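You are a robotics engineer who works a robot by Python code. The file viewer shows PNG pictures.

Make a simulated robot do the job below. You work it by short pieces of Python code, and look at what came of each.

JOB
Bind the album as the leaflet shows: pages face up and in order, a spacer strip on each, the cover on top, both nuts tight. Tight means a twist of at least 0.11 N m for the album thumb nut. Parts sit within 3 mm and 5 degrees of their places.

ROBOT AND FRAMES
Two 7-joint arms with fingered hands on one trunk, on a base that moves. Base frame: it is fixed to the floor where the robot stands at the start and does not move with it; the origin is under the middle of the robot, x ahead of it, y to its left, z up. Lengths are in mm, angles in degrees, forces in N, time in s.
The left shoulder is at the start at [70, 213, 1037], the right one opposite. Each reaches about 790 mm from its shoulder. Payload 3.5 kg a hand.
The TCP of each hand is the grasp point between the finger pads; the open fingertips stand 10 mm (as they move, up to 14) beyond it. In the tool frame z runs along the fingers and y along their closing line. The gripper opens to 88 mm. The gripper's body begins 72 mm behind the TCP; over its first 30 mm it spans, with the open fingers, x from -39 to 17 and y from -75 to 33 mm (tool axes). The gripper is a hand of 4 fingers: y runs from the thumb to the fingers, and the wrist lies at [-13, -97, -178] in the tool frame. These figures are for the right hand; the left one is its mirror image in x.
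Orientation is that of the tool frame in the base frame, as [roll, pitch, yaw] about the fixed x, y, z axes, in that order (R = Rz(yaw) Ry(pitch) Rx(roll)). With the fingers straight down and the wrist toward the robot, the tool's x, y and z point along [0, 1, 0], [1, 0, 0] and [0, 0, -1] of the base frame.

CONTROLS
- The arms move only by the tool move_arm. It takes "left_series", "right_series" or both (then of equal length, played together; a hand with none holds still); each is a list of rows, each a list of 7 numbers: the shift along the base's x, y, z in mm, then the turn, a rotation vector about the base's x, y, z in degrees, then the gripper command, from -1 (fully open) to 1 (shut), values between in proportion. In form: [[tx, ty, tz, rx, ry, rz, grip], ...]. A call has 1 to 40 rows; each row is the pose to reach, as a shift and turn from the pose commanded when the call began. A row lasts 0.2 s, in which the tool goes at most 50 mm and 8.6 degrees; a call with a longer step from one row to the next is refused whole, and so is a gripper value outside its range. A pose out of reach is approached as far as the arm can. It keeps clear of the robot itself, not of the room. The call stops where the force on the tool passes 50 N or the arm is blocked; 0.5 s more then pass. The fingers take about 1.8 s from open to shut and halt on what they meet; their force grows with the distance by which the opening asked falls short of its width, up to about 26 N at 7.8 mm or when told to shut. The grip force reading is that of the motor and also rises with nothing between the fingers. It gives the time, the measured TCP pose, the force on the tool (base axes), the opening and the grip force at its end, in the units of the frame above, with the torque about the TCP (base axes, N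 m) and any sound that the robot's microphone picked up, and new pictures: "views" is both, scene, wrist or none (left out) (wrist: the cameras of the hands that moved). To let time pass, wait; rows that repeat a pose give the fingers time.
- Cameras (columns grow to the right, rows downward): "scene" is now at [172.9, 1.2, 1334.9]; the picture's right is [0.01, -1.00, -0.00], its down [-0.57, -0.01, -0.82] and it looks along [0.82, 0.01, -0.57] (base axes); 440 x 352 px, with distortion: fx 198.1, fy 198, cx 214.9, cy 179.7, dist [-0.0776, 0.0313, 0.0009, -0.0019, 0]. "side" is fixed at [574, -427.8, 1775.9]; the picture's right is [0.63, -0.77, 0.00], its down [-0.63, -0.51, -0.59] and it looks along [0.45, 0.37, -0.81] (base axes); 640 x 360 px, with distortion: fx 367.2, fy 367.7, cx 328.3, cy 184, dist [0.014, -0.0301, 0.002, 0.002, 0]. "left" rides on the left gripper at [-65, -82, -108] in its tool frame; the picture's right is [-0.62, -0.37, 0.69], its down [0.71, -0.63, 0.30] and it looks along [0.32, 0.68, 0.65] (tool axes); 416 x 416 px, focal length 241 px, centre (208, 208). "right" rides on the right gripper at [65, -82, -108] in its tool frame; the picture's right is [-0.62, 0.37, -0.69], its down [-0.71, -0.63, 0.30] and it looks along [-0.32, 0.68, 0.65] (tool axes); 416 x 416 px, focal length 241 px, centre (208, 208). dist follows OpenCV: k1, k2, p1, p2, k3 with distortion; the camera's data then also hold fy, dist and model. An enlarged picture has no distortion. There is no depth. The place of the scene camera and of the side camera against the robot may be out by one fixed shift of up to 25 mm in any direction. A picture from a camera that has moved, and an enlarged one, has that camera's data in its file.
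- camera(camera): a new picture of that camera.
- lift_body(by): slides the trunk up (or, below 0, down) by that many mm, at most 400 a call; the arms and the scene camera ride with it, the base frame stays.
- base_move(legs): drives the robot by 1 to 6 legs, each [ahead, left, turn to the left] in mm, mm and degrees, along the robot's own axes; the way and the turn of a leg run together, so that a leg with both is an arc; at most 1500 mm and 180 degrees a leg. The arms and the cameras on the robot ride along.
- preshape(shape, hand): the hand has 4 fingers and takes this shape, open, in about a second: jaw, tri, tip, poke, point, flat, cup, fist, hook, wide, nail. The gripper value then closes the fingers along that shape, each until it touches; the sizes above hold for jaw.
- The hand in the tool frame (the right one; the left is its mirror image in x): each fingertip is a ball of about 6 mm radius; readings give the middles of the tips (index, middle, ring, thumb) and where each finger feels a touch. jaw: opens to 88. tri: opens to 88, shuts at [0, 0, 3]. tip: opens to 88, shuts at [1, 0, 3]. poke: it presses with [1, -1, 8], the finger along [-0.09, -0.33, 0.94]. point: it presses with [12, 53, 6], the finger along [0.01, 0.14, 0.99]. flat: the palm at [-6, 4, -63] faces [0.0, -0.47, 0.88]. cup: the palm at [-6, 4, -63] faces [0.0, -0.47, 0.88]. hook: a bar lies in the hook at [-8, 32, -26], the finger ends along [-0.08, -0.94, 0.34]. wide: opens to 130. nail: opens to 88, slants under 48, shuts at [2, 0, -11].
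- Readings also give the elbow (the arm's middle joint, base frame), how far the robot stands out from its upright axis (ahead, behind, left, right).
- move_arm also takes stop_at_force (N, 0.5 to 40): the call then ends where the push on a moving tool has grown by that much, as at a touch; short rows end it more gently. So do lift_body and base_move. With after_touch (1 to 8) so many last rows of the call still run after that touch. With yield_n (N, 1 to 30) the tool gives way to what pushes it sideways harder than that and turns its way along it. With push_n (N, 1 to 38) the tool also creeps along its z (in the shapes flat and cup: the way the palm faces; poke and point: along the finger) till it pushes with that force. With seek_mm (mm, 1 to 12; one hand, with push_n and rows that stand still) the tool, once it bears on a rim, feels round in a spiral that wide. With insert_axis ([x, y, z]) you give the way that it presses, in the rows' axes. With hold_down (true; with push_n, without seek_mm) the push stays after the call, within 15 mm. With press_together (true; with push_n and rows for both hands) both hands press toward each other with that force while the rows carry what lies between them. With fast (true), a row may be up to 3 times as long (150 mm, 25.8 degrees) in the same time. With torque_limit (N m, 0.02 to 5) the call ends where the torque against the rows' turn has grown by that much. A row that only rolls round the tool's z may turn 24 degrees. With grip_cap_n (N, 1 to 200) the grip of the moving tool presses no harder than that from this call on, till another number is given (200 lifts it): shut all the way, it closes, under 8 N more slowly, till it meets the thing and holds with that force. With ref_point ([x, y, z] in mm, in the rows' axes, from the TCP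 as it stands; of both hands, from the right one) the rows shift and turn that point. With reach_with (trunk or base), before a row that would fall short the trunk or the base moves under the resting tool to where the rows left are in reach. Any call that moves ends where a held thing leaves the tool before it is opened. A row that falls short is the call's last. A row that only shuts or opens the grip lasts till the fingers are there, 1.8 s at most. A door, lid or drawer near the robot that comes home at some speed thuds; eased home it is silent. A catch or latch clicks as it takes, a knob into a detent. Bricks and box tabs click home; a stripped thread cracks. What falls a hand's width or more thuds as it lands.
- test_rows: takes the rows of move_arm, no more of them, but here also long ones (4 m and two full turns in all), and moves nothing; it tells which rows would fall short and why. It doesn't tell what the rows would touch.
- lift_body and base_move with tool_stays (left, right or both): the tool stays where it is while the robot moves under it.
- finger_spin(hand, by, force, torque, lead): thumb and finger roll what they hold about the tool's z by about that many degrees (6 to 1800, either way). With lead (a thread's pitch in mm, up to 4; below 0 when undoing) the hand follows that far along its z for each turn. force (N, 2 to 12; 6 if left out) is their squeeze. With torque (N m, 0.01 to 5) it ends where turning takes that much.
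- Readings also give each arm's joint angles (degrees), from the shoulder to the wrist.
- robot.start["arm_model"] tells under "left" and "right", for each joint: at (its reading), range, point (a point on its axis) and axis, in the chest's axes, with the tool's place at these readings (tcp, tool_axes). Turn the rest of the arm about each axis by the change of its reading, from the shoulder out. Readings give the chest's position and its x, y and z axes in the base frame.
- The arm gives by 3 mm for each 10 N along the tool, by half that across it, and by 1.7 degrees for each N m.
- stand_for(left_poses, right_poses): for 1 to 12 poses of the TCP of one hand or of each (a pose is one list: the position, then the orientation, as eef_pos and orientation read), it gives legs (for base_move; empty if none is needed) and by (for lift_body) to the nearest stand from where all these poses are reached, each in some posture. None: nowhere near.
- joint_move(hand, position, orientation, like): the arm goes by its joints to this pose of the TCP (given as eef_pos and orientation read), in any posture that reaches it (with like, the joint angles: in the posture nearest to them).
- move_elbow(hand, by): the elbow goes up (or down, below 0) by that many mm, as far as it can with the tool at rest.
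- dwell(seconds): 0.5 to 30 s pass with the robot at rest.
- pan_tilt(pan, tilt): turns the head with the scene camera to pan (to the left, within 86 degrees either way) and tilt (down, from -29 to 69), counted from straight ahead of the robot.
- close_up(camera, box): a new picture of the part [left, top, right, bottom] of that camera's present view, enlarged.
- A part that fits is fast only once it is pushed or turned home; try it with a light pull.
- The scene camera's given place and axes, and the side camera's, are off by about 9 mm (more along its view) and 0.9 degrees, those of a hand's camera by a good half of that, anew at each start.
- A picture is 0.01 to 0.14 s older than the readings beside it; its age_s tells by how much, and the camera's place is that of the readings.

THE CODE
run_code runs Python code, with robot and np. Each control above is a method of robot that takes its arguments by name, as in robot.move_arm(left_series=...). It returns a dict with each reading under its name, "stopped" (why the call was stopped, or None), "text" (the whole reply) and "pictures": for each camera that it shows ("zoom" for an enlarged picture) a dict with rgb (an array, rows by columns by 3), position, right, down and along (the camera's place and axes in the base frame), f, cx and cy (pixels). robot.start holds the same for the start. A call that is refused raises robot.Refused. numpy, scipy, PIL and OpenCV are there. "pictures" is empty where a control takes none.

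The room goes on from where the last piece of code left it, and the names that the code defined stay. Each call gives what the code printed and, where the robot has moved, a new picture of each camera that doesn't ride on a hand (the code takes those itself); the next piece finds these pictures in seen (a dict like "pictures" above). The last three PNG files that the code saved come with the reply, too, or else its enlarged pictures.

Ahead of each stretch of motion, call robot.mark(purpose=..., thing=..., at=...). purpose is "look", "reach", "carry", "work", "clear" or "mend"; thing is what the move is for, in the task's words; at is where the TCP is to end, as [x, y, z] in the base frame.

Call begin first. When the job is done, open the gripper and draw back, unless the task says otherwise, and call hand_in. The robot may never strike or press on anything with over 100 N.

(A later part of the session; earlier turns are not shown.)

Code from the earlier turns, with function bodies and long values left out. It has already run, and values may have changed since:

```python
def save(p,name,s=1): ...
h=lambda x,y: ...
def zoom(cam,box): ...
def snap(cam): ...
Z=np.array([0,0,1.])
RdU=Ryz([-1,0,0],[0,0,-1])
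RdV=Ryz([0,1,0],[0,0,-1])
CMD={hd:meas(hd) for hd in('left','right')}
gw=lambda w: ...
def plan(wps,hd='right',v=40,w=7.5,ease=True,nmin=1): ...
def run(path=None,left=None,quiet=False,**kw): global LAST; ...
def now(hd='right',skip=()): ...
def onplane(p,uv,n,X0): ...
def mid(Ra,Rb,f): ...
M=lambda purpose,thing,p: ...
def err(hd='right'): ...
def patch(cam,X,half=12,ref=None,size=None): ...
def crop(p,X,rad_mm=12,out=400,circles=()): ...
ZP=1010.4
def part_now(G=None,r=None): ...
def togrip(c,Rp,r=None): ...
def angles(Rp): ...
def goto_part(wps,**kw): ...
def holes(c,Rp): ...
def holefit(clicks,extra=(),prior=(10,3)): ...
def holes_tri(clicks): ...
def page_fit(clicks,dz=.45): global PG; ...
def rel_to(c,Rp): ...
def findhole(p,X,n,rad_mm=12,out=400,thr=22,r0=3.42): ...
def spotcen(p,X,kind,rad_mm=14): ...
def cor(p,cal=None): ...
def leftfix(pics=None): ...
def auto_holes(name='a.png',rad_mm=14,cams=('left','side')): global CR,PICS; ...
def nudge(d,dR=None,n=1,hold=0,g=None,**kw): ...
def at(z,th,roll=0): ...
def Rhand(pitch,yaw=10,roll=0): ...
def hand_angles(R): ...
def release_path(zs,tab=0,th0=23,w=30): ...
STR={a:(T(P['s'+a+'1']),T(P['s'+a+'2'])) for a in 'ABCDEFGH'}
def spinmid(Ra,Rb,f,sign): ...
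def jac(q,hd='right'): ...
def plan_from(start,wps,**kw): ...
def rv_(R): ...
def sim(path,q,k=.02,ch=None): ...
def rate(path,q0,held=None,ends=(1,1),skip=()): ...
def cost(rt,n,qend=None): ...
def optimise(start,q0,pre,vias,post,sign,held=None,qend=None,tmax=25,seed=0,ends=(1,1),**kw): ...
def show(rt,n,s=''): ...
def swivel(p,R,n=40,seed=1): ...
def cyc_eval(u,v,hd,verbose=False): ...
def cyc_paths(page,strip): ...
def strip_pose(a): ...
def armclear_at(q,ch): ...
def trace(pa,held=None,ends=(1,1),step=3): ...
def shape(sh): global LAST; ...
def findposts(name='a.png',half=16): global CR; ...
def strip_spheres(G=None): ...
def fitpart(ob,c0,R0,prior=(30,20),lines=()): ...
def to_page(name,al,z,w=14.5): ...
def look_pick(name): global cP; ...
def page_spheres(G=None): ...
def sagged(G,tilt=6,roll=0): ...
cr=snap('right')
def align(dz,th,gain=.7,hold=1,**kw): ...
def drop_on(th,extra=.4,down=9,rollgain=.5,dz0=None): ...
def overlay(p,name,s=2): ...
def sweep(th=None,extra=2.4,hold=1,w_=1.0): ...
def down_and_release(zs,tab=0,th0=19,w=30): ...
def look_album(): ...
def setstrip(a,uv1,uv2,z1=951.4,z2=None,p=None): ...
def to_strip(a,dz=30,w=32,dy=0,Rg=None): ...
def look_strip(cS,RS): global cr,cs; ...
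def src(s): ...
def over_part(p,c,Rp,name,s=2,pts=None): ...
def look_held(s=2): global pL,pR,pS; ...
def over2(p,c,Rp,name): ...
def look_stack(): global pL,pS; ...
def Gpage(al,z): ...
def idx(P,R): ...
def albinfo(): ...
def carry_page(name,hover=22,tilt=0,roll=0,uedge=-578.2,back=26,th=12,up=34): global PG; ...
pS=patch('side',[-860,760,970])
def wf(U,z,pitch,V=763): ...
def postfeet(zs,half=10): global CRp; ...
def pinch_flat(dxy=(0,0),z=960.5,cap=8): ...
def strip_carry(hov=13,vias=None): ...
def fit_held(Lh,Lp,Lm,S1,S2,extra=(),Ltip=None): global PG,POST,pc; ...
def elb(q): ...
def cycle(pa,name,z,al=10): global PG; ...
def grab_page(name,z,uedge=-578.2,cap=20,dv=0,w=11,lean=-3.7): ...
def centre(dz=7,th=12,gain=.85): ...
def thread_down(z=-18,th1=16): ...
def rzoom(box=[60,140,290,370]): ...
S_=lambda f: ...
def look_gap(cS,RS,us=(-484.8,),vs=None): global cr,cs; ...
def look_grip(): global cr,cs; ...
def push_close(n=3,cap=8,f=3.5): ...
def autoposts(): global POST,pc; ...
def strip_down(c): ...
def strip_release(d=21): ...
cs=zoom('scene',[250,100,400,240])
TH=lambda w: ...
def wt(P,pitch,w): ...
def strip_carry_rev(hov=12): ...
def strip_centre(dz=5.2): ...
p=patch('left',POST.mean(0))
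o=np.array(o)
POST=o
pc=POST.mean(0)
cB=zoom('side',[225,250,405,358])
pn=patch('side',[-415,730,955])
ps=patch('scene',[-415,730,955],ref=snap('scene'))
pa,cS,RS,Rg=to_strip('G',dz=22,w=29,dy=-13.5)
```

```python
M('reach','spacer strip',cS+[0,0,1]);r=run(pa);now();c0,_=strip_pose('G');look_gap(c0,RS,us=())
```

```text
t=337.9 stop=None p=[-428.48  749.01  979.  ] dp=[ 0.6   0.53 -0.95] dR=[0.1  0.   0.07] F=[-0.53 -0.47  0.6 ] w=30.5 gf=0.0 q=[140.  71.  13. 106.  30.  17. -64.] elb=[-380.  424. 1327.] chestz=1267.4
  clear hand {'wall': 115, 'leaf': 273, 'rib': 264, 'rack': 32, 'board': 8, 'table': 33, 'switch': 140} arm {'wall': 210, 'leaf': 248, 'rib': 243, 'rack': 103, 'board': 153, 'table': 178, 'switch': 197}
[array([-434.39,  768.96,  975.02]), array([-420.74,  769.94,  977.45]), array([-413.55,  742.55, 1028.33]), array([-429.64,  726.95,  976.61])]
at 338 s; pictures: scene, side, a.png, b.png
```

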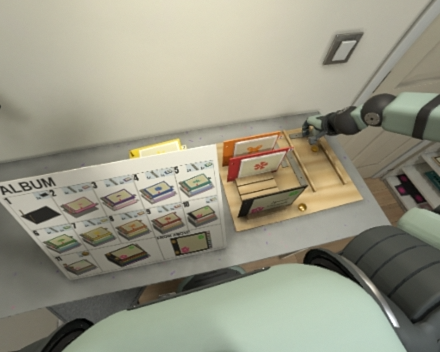

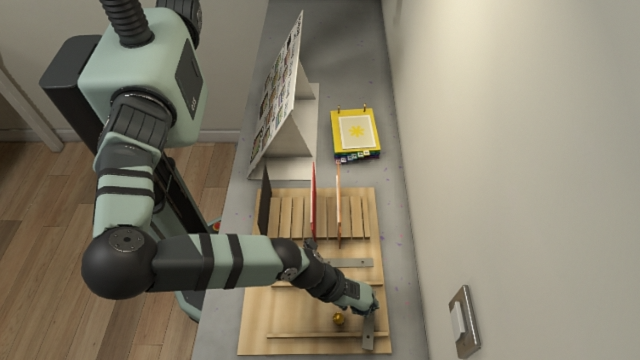

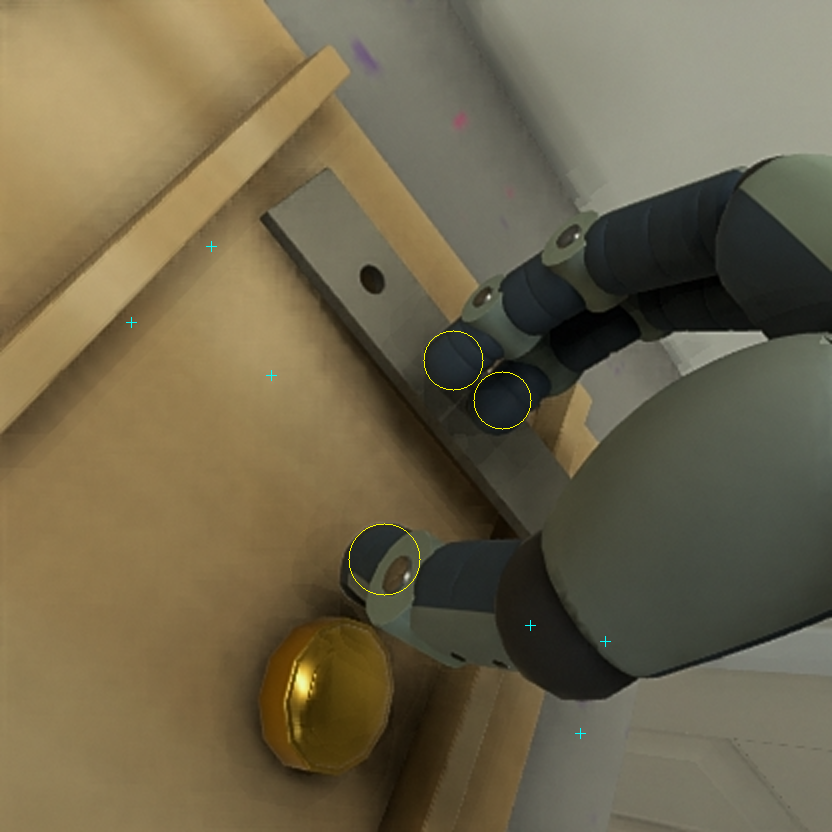

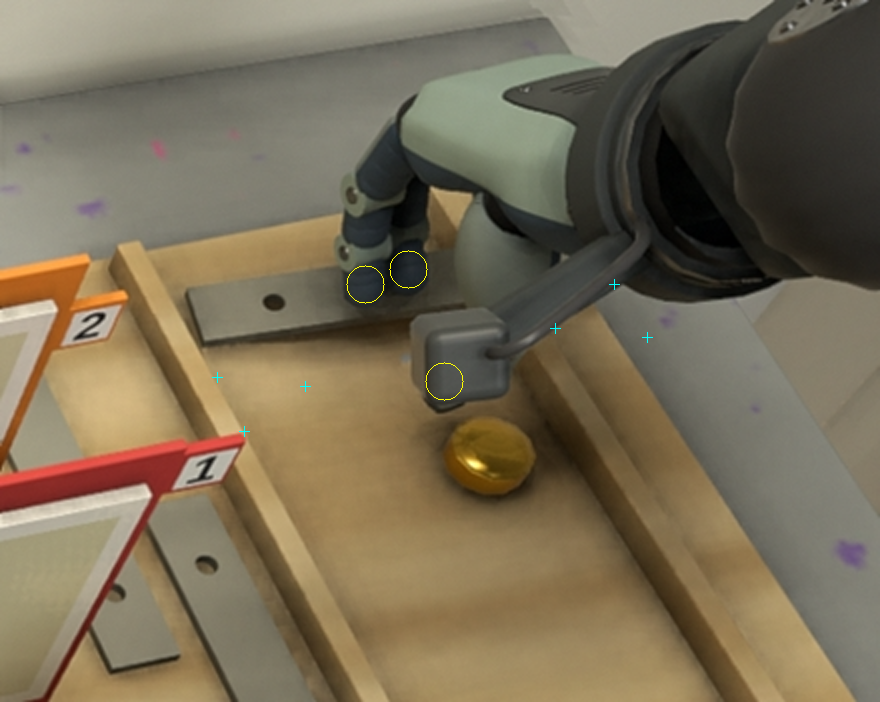

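```python
print(r['text'][:1500])
cB=zoom('side',[225,250,405,358]);save(cB,'a.png',2)
for p,R,g in pa[-8:]: print(p.round(0),np.degrees(rv_(R@Rg.T)).round(0))
```

```text
time: 337.9
left_eef_pos: [1348.9, 226.5, 1289.2]
left_orientation: [-162.1, 4.5, 38.7]
left_wrist_force: [0.2, 0.3, 0.9]
left_ft_torque: [-0.05, -0.01, 0.04]
left_gripper_width: 87.5
left_finger_force: 0.0
left_shape: jaw
left_fingertips: [[-5.5, 48.8, 1.8], [9.3, 50.1, 2.6], [23.0, 50.1, 0.1], [-0.2, -50.4, 0.7]]
left_joint angles: [170.5, 30.1, 16.5, 96.0, 47.6, -49.7, -40.3]
left_elbow: [1179.7, 497.8, 1516.3]
right_eef_pos: [810.7, -295.6, 979.0]
right_orientation: [179.9, 6.8, 38.0]
right_wrist_force: [0.1, 0.7, 0.6]
right_ft_torque: [0.03, 0.02, 0.04]
right_gripper_width: 30.5
right_finger_force: 0.0
right_shape: tri
right_fingertips: [[7.1, 19.7, 3.2], [-6.7, 21.2, 2.4], [-20.9, -5.8, -47.2], [0.6, -22.1, 2.3]]
right_joint angles: [140.3, 70.7, 13.4, 105.6, 29.8, 16.8, -64.4]
right_elbow: [564.1, -78.6, 1326.6]
right joints allow a turn about the tool's z of: [140.0, -220.0]
trunk travel left (down, up): [-831.0, 9.0]
robot x, y, heading: [818.5, 364.9, -47.8]
stands out: [534.0, 265.0, 424.0, 560.0]
chest position: [823.1, 362.2, 1267.4]
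chest axes: [[0.6687, -0.7435, -0.0023], [0.7435, 0.6687, 0.0008], [0.001, -0.0023, 1.0]]
head pan, tilt: [-15.0, 61.9]
[-532.  766. 1104.] [-1. 37. -1.]
[-503.  763. 1093.] [ 1. 33.  2.]
[-478.  759. 1080.] [ 1. 26.  2.]
[-455.  754. 1064.] [ 0. 18.  1.]
[-439.  751. 1044.] [ 0. 10.  1.]
[-430.  749. 1019.] [0. 3. 0.]
[-429.  748.  996.] [ 0.  0. -0.]
[-429.  748.  980.] [ 0.  0. -0.]
at 338 s; pictures: a.png
```

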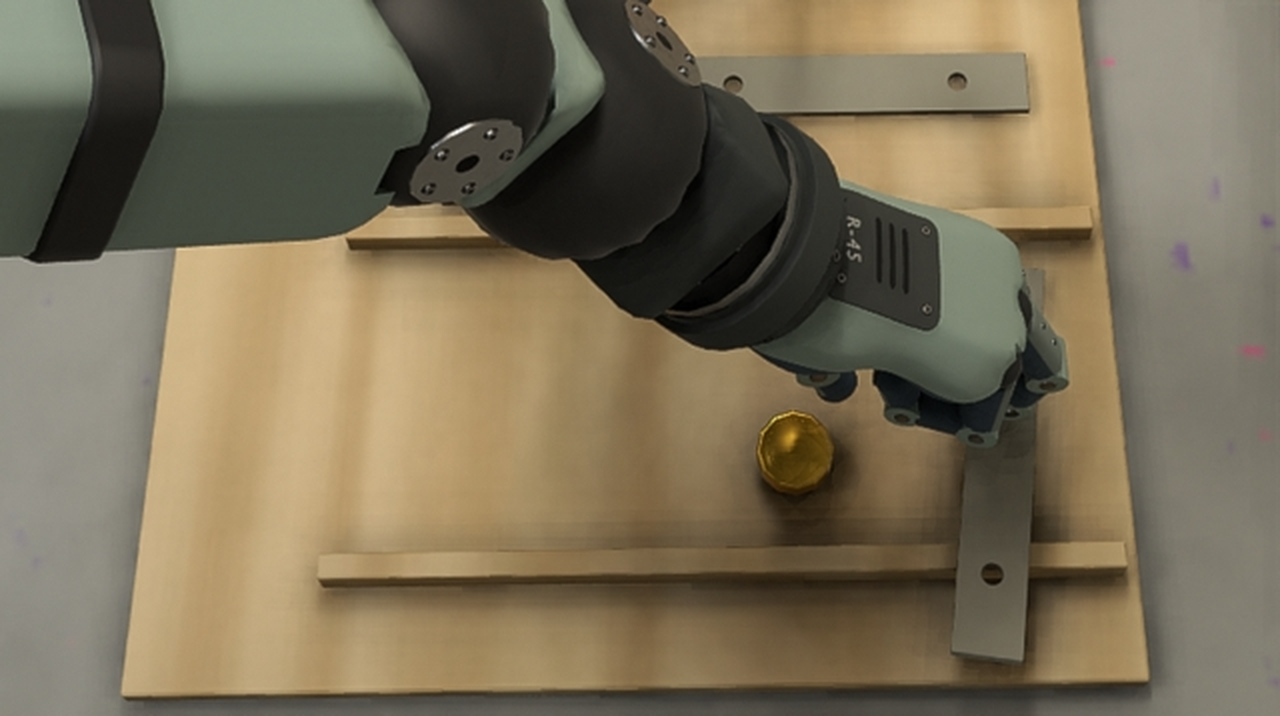

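```python
h2_=onplane(cB,h(992,574),Z,[0,0,964.4]);h1a=onplane(cr,h(371.5,279),Z,[0,0,954.8]);h1b=onplane(cs,h(273,302),Z,[0,0,954.8]);print(h2_,h1a,h1b)
STR['G']=((h1a+h1b)/2,h2_);c0,R0_=strip_pose('G')
ob=[(cB,h(992,574),(0,40,0)),(cB,h(952,652),(11,64,0)),(cB,h(1024,658),(-11,64,0)),(cr,h(371.5,279),(0,-40,0)),(cr,h(329,167),(-11,-64,0)),(cr,h(265,213),(11,-64,0)),(cs,h(273,302),(0,-40,0)),(cs,h(188,289),(-11,-64,0)),(cs,h(205,341),(11,-64,0))]
c,Rp=fitpart(ob,c0,R0_,prior=(30,6));print(c,Rp.round(3),holes(c,Rp))
```

```text
[-371.13  771.92  964.4 ] [-449.6   784.56  954.8 ] [-450.67  783.99  954.8 ]
  fit res [0.4 0.8 0.2 0.9 0.2 0.2 0.2 0.9 0.5] []
[-410.6   778.51  958.08] [[-0.15  0.98 -0.11]
 [-0.99 -0.15 -0.02]
 [-0.04  0.11  0.99]] [[-449.9   784.54  953.7 ]
 [-371.3   772.47  962.47]]
at 338 s; pictures: none, as the robot has not moved
```

```python
Hs=holes(c,Rp);STR['G']=(np.r_[Hs[0,:2],954.5],np.r_[Hs[1,:2],963.7]);c0,RS=strip_pose('G');cS=c0-RS[:,1]*5;Rg=RS@RdU
p0,R0=CMD['right'];e=err()*[1,1,0]
pa=plan([(np.r_[(p0[:2]+cS[:2])/2,p0[2]+1],mid(R0,Rg,.55),gw(30)),(cS-e+[0,-2,19],Rg,gw(30)),(cS-e+[0,0,12],Rg,gw(30)),(cS-e+[0,0,3.5],Rg,gw(30))],v=11,w=3);trace(pa,step=0);print(cS)
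```

```text
6 rows; margin 32.0 err 0 step 3 {'wall': 81, 'leaf': 248, 'rib': 243, 'rack': 35, 'board': -6, 'table': 17, 'switch': 118} end q [127.  62.  19.  96.  25.  15. -54.]
  test: every row is in reach
[-415.51  779.26  958.53]
at 338 s; pictures: scene, side
```

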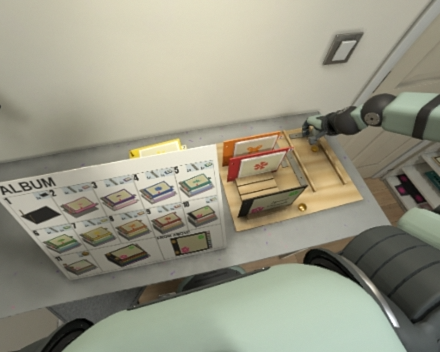

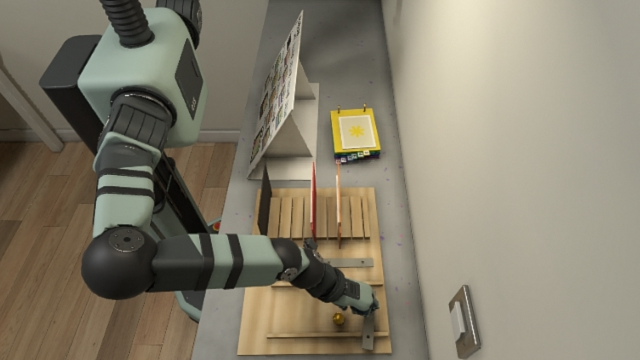

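```python
M('reach','spacer strip',cS+[0,0,1]);r=run(pa);look_gap(c0,RS,us=());print(r.get('right_touch'))
```

```text
t=339.5 stop=None p=[-415.9   778.31  960.6 ] dp=[ 0.21 -0.42 -1.43] dR=[ 0.18 -0.13 -0.14] F=[-0.09  0.21 -0.1 ] w=30.5 gf=0.2 q=[127.  62.  18.  97.  26.  16. -55.] elb=[-398.  470. 1337.] chestz=1267.4
[array([-419.45,  798.82,  956.66]), array([-405.77,  798.2 ,  959.07]), array([-401.75,  770.06, 1009.9 ]), array([-419.63,  756.54,  958.17])]
None
at 339 s; pictures: scene, side, a.png, b.png
```

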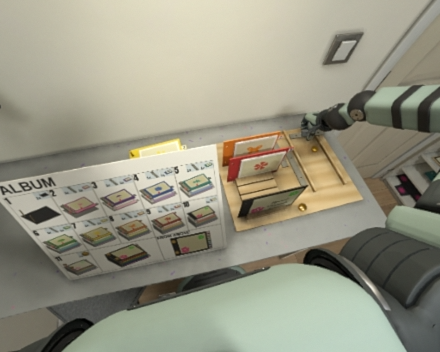

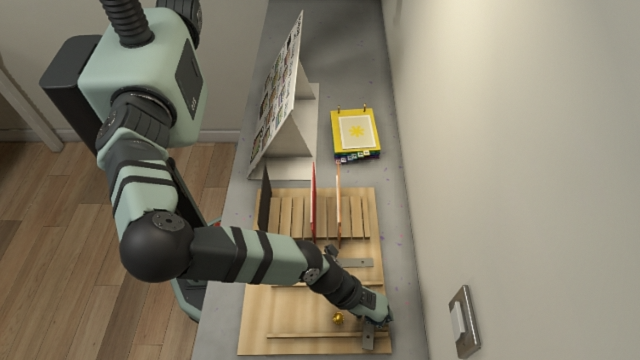

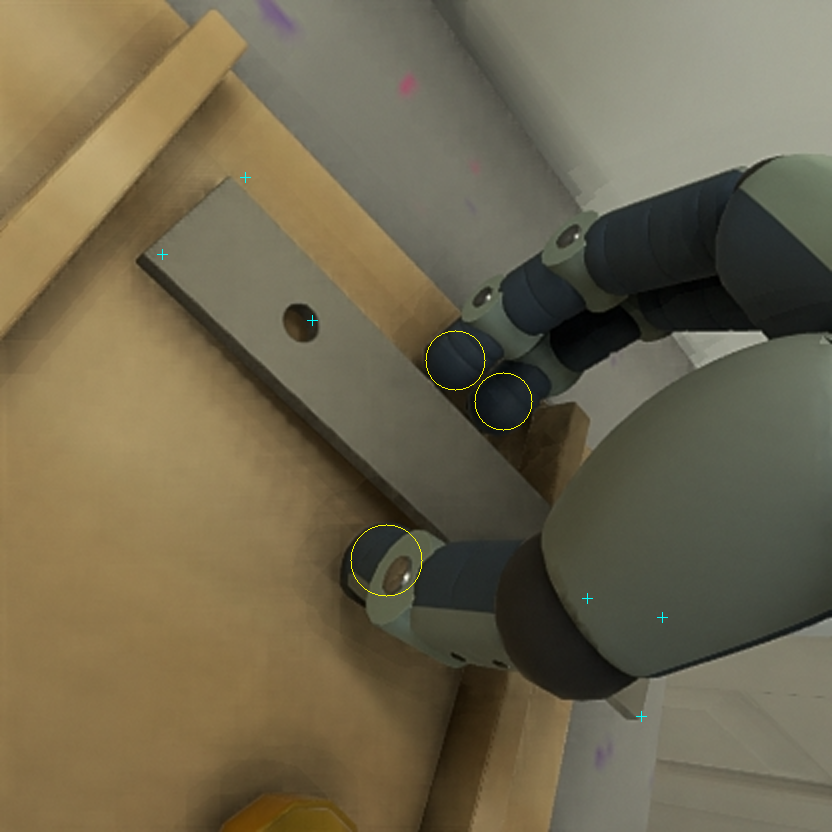

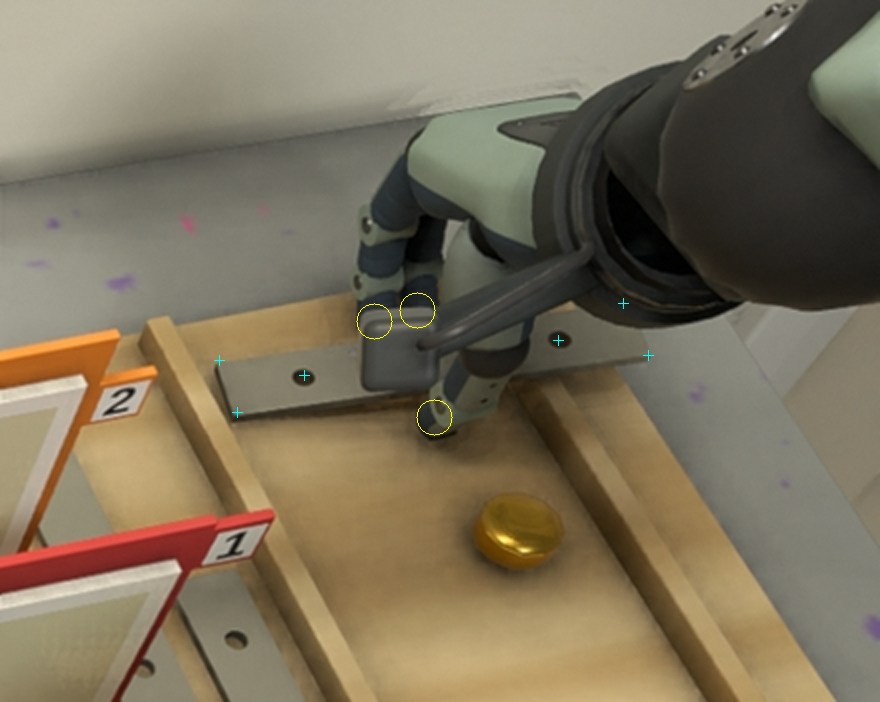

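```python
ob=[(cr,h(301,323),(0,-40,0)),(cr,h(229,177),(-11,-64,0)),(cr,h(141,255),(11,-64,0))]
ln=[(cr,h(548,503),(-11,0,0),(0,1,0),.5),(cr,h(440,532),(11,0,0),(0,1,0),.5)]
c,Rp=fitpart(ob,c0,RS,prior=(4,1.0),lines=ln);G=togrip(c,Rp);print(G[0],G[1].round(3),[ (G[0]+G[1]@[0,y,0]).round(1) for y in(-5,)])
```

```text
fit res [0.2 0.1 0.2] [-0.   0.2]
[-3.18 -1.93  0.22] [[-0.01 -1.    0.01]
 [-1.    0.01  0.01]
 [-0.01 -0.01 -1.  ]] [array([ 1.8, -2. ,  0.2])]
at 339 s; pictures: none, as the robot has not moved
```

```python
r=run([CMD['right']+(1.,)],grip_cap_n=8);print(r['right_fingertips'])
if r['right_finger_force']>4 and sum(t is not None for t in r['right_touch'])>=3:
    M('carry','spacer strip',pc+[0,0,-28]);p0,R0=CMD['right'];r=run([(p0+[0,0,x],R0,1.) for x in(4,13,24)]);PG=(np.array([-3.2,-1,1.]),RdU.T);look_grip()
```

```text
t=340.6 stop=None p=[-416.04  778.3   960.8 ] dp=[ 0.07 -0.43 -1.23] dR=[ 0.18 -0.13 -0.14] F=[ 0.5  -0.03  0.7 ] w=18.4 gf=8.4 q=[128.  62.  18.  97.  26.  16. -55.] elb=[-398.  470. 1337.] chestz=1267.4
   left_mean force [0.28, -0.04, -0.09]
   right_mean force [0.09, -0.16, 0.48]
   right_touch [[7.4, 9.2, 3.6], [-7.9, 9.4, 2.9], None, [-0.1, -13.5, 1.4]]
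[[7.8, 13.9, 3.0], [-8.1, 14.2, 2.4], [-20.9, -6.0, -49.1], [0.4, -16.9, 2.1]]
t=341.8 stop=None p=[-414.8   776.21  983.2 ] dp=[ 1.31 -2.53 -2.83] dR=[ 0.18 -0.13 -0.14] F=[-0.55  0.59  0.5 ] w=16.9 gf=7.4 q=[133.  63.  18.  99.  30.  15. -54.] elb=[-393.  458. 1342.] chestz=1267.4
   right_touch [[7.1, 8.8, 3.6], [-7.2, 9.1, 3.2], None, [-0.3, -13.3, 1.8]]
at 342 s; pictures: scene, side, a.png, b.png
```

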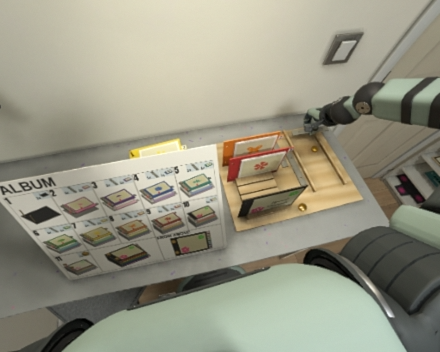

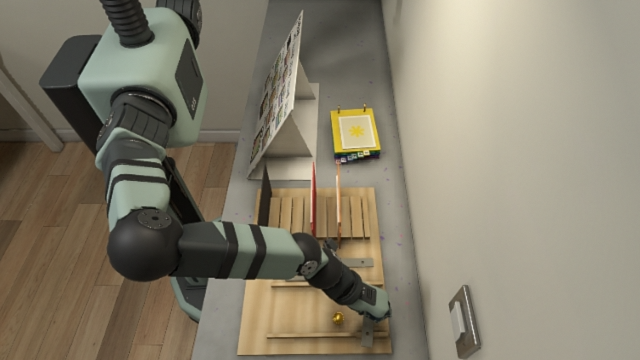

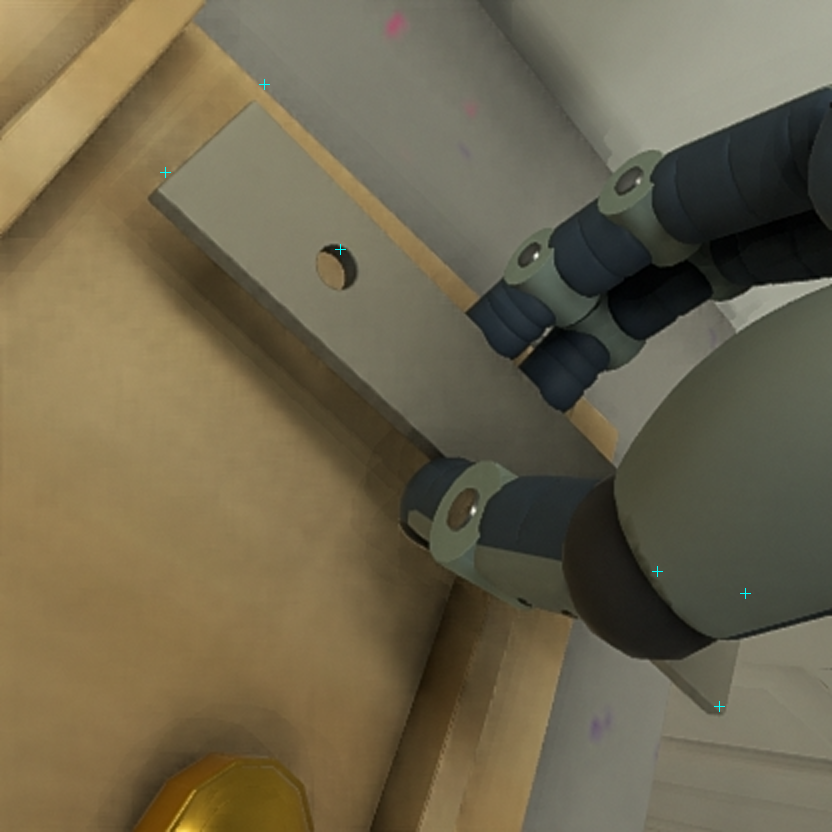

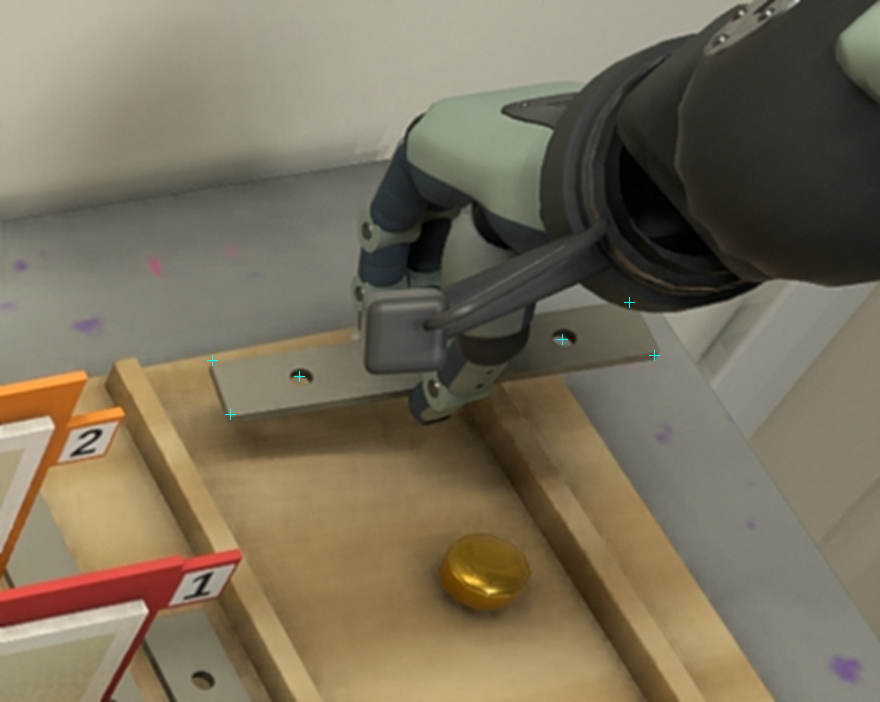

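```python
c0,R0_=part_now()
ob=[(cr,h(336,267),(0,-40,0)),(cr,h(255,100),(-11,-64,0)),(cr,h(155,189),(11,-64,0)),(cr,h(724,712),(11,64,0)),(cs,h(301,376.5),(0,-40,0)),(cs,h(564.5,337.5),(0,40,0)),(cs,h(655,351),(11,64,0))]
ln=[(cr,h(612,463),(-11,0,0),(0,1,0),.5),(cr,h(445,452),(11,0,0),(0,1,0),.5)]
c,Rp=fitpart(ob,c0,R0_,prior=(6,4),lines=ln);PG=togrip(c,Rp);print(PG[0],PG[1].round(3))
pa=strip_carry(hov=12,vias=[([-500,778,1112],.25),([-660,776,1128],.55),([-860,772,1112],.85)])
```

```text
fit res [0.9 0.5 0.4 0.9 1.5 0.4 0.8] [-0.9 -0.2]
[-3.77 -1.91  0.97] [[-0.02 -1.    0.01]
 [-1.    0.02  0.02]
 [-0.02 -0.01 -1.  ]]
 19 rows; margin 14.0 err 0 step 8 {'wall': 66, 'leaf': 51, 'rib': 65, 'rack': 36, 'board': 70, 'table': 89, 'switch': 75} end q [106.  -9.  47.  61.   8. -37. -78.]
    [-416.  779. 1008.] [137.  63.  17.  98.  32.  12. -56.]
    [-485.  778. 1107.] [153.  60.  19. 103.  39.  -5. -66.]
    [-598.  777. 1126.] [148.  51.  27. 107.  32. -15. -70.]
    [-722.  775. 1126.] [138.  38.  37. 105.  23. -21. -72.]
    [-847.  772. 1114.] [127.  22.  45.  94.  15. -28. -74.]
    [-971.  767. 1080.] [116.   2.  49.  76.  11. -34. -76.]
    [-1027.   766.  1023.] [106.  -9.  47.  61.   8. -37. -78.]
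  test: every row is in reach
at 342 s; pictures: scene, side
```

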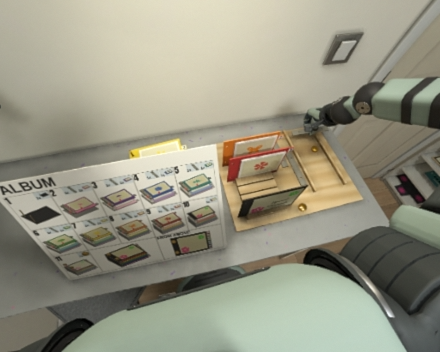

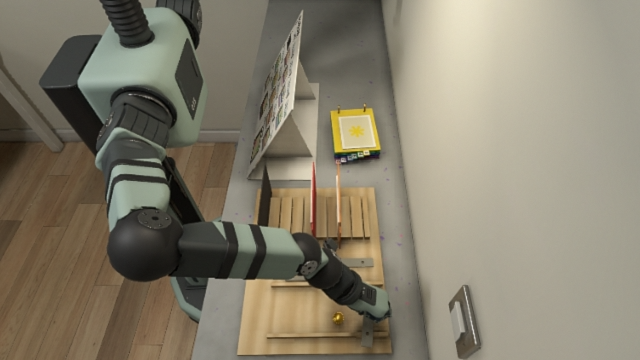

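```python
r=run(pa);now();look_held()
```

```text
t=346.7 stop=None p=[-1024.44   765.55  1021.9 ] dp=[ 2.51 -0.29 -1.53] dR=[ 0.25  0.16 -0.21] F=[-0.24  1.12  0.  ] w=16.2 gf=8.1 q=[106.  -7.  48.  64.   9. -34. -78.] elb=[-719.  611. 1331.] chestz=1266.7
   right_touch [[8.2, 7.9, 4.4], [-7.3, 10.2, 3.3], None, [-0.7, -13.1, 1.8]]
  clear hand {'wall': 91, 'leaf': 81, 'rib': 68, 'rack': 172, 'board': 228, 'table': 74, 'switch': 512} arm {'wall': 90, 'leaf': 44, 'rib': 105, 'rack': 149, 'board': 242, 'table': 217, 'switch': 381}
[ 2.53 -0.29 10.48] roll 0.3 tilt -0.1 yaw -0.2
at 347 s; pictures: scene, side, a.png, b.png, c.png
```

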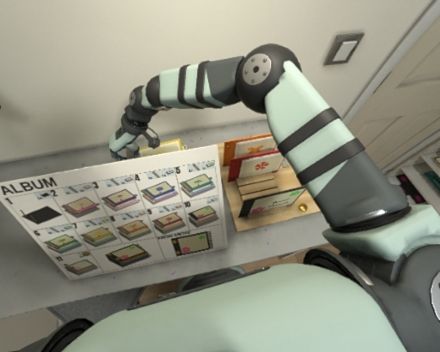

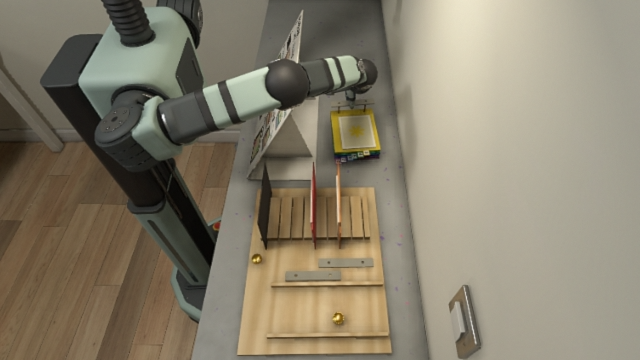

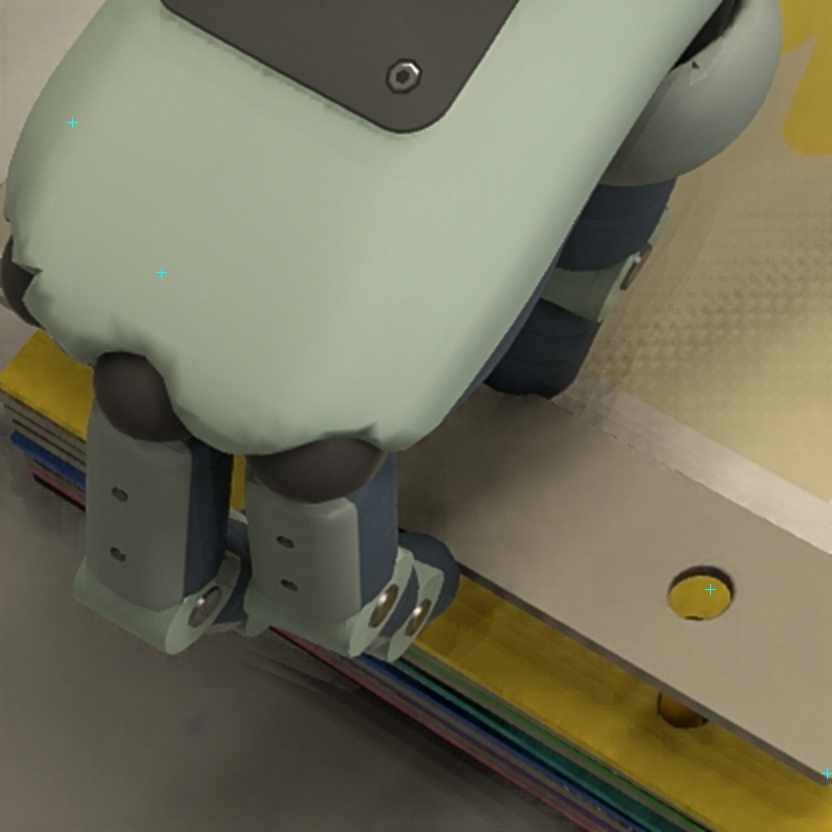

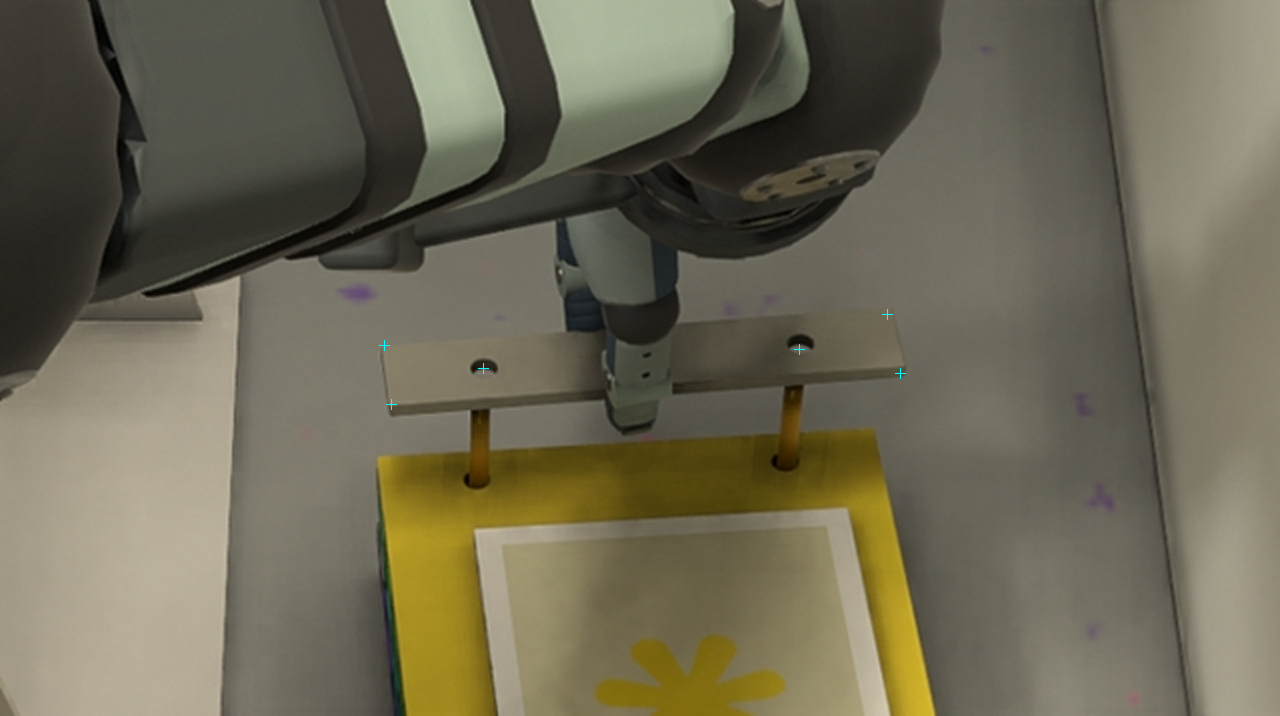

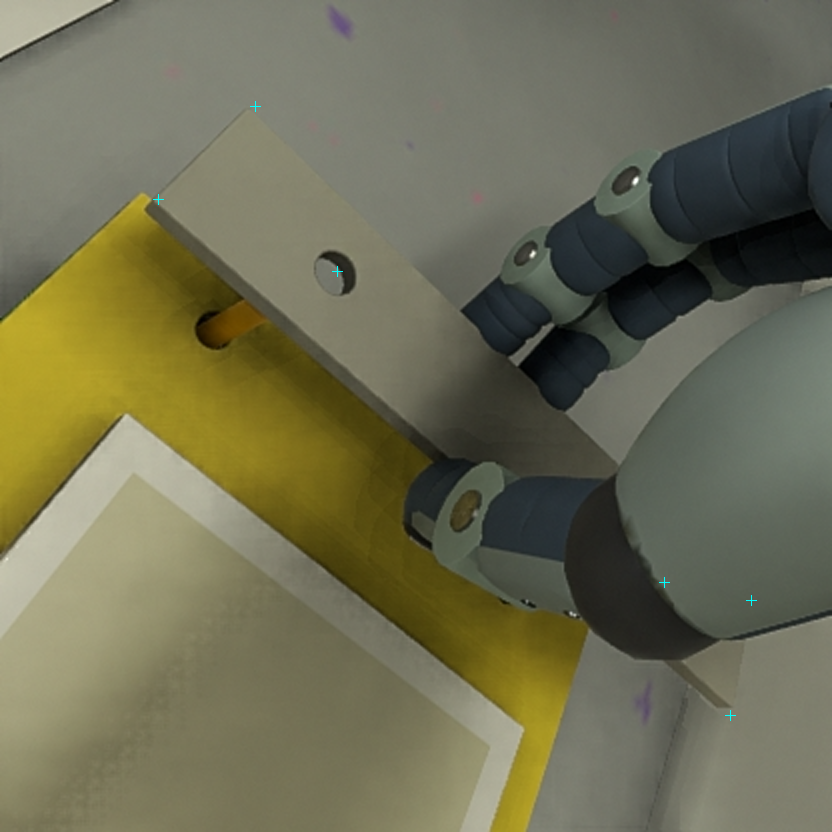

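```python
c,Rp=fit_held((700.5,593),[(560,403),(825,551)],[(462,565),(640,668),(800,765)],(484,367),(800,343),
  extra=[(pS,(389,405),(11,-64,0),1),(pS,(904,367),(11,64,0),1),(pS,(382,346),(-11,-64,0),1),(pS,(893,309),(-11,64,0),1)])
```

```text
fit res [0.2 0.1 0.1 1.1 0.6 0.9 1.3] [-0.   0.   0.1 -0.1  0. ]
[ 1.46  0.03 10.82] roll 0.9 tilt 0.2 yaw 0.1 [[1.5, 0.2, 10.2], [1.4, -0.1, 11.5]]
at 347 s; pictures: a.png, b.png
```

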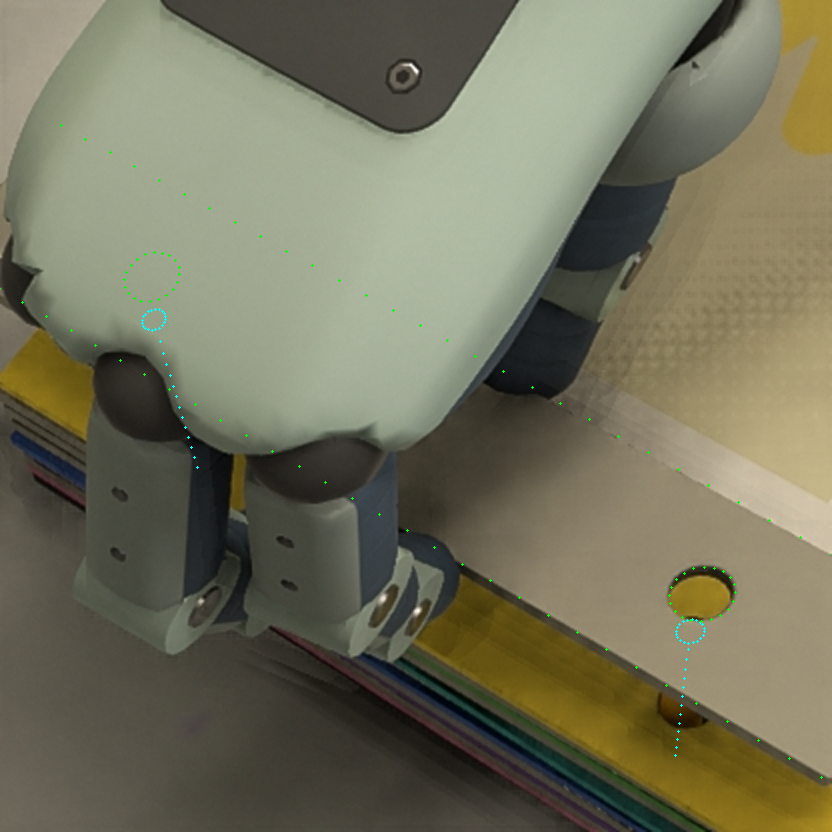

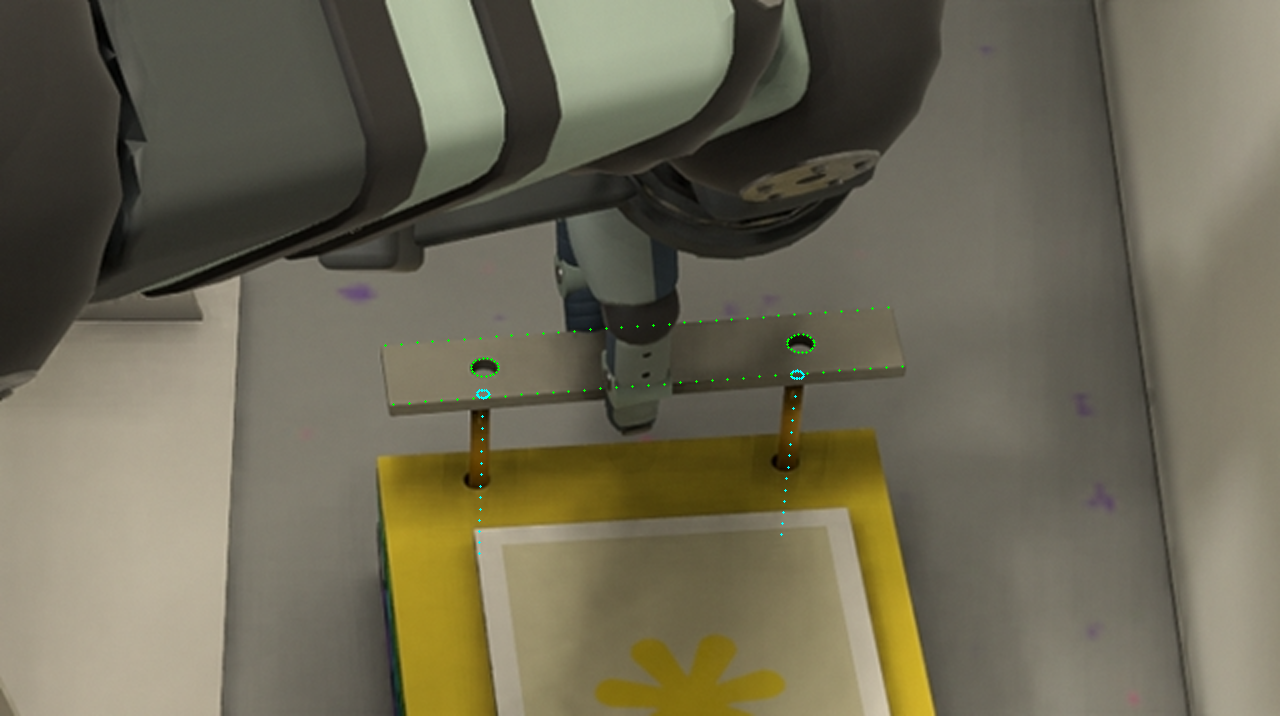

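```python
strip_centre()
```

```text
t=347.4 stop=None p=[-1027.18   765.25  1016.  ] dp=[ 1.24 -0.38 -1.88] dR=[ 0.18  0.21 -0.1 ] F=[ 0.56 -0.73  0.9 ] w=16.1 gf=7.9 q=[105.  -8.  48.  62.   8. -35. -78.] elb=[-723.  613. 1325.] chestz=1266.7
   right_touch [[7.6, 8.5, 4.3], [-6.4, 9.6, 2.9], None, [-0.3, -13.6, 2.6]]
[-1.28 -0.29  4.85] roll -0.1 tilt 0.1 yaw 0.1
at 347 s; pictures: scene, side, a.png, b.png, c.png
```

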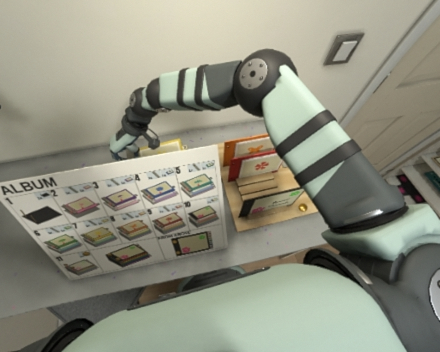

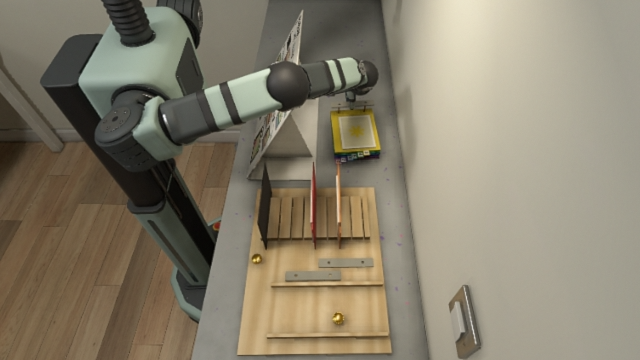

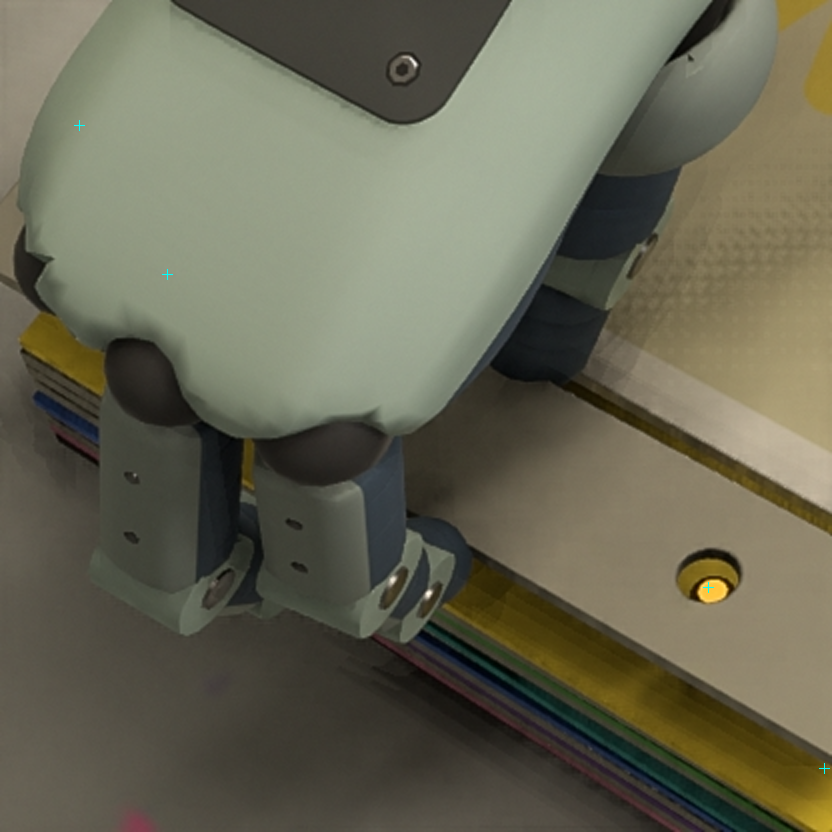

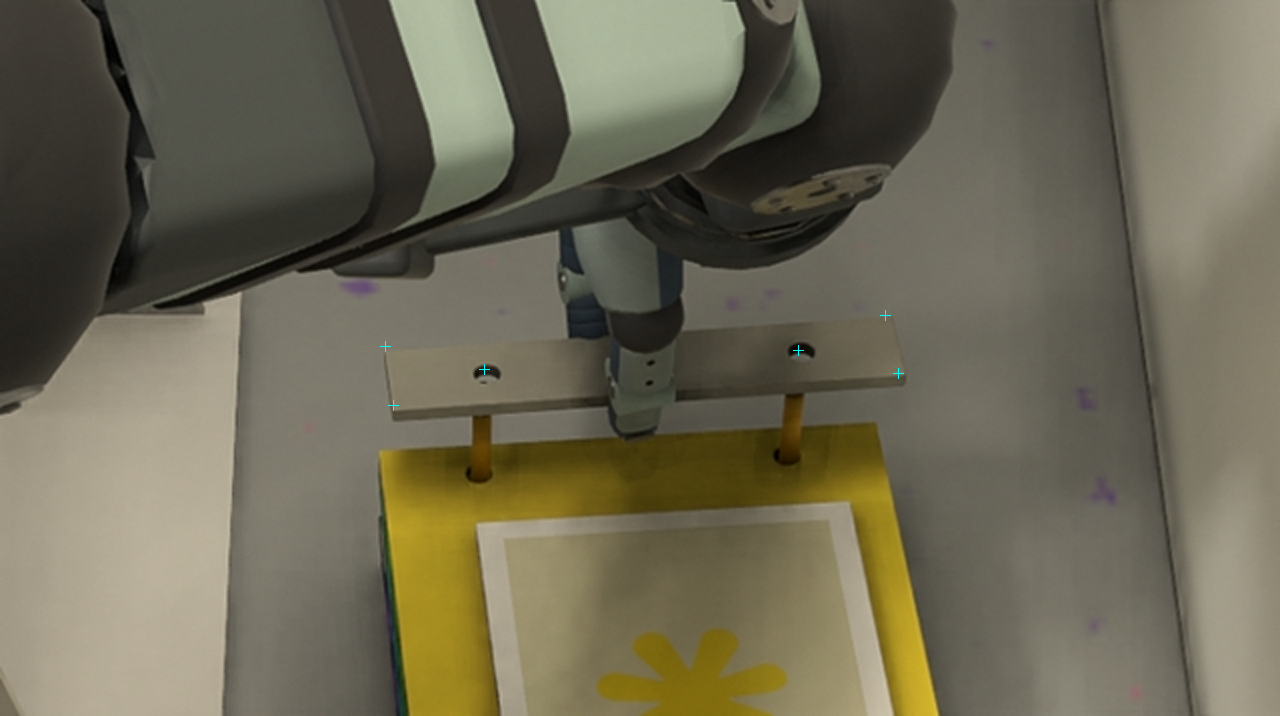

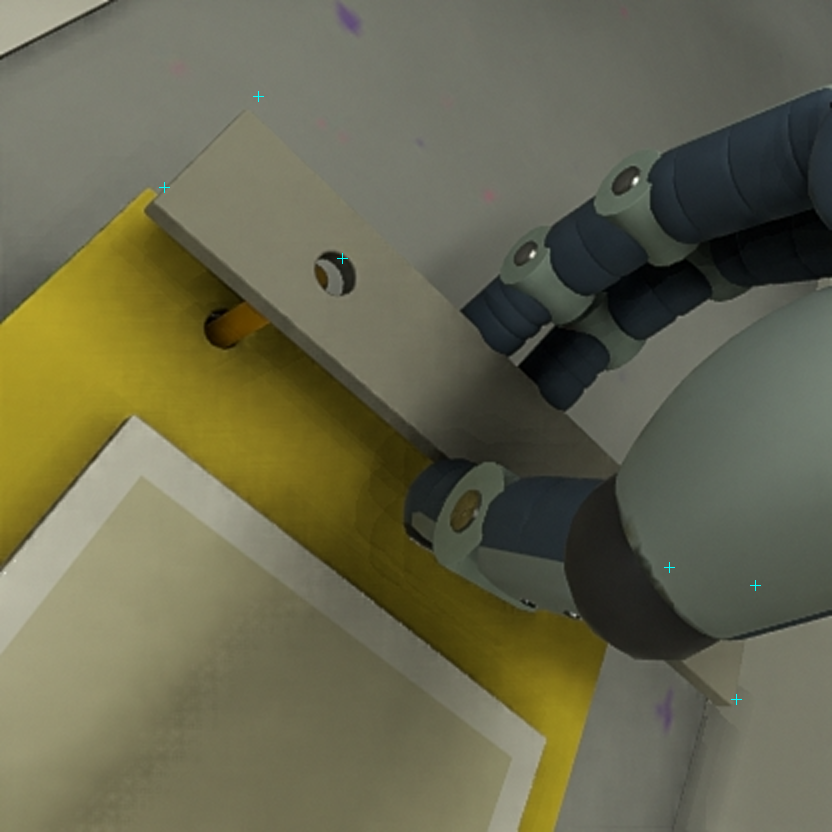

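```python
c,Rp=fit_held((708.5,576),[(562,388),(825,533)],[(476,549),(640,644),(825,750)],(487,373),(802,351),
  extra=[(pS,(393,411),(11,-64,0),1),(pS,(906,375),(11,64,0),1),(pS,(385,352),(-11,-64,0),1),(pS,(893,316),(-11,64,0),1)],Ltip=(712,591))
if np.abs((holes(c,Rp)-POST)[:,:2]).max()<1.1: strip_down(c)
```

```text
front tip moved [-0.01  0.2   0.  ]
  fit res [0.1 0.2 0.1 1.1 0.9 1.2 1.3] [ 0.   0.1  0.1 -0.  -0.2]
[-0.44  0.58  4.85] roll 0.1 tilt -2.3 yaw 0.7 [[0.0, 0.7, 4.8], [-0.9, 0.4, 4.9]]
t=348.6 stop=None p=[-1026.66   763.23   999.3 ] dp=[ 1.45 -1.85 -0.73] dR=[ 0.18  0.21 -0.1 ] F=[-0.33 -0.24  0.7 ] w=16.7 gf=8.3 q=[103.  -8.  47.  62.   8. -34. -79.] elb=[-724.  613. 1314.] chestz=1266.7
   right_touch [[7.3, 8.7, 3.5], [-7.2, 8.9, 3.1], None, [0.3, -13.3, 2.4]]
  clear hand {'wall': 90, 'leaf': 92, 'rib': 67, 'rack': 165, 'board': 212, 'table': 51, 'switch': 513} arm {'wall': 89, 'leaf': 29, 'rib': 89, 'rack': 132, 'board': 223, 'table': 194, 'switch': 379}
at 349 s; pictures: scene, side, a.png, b.png
```

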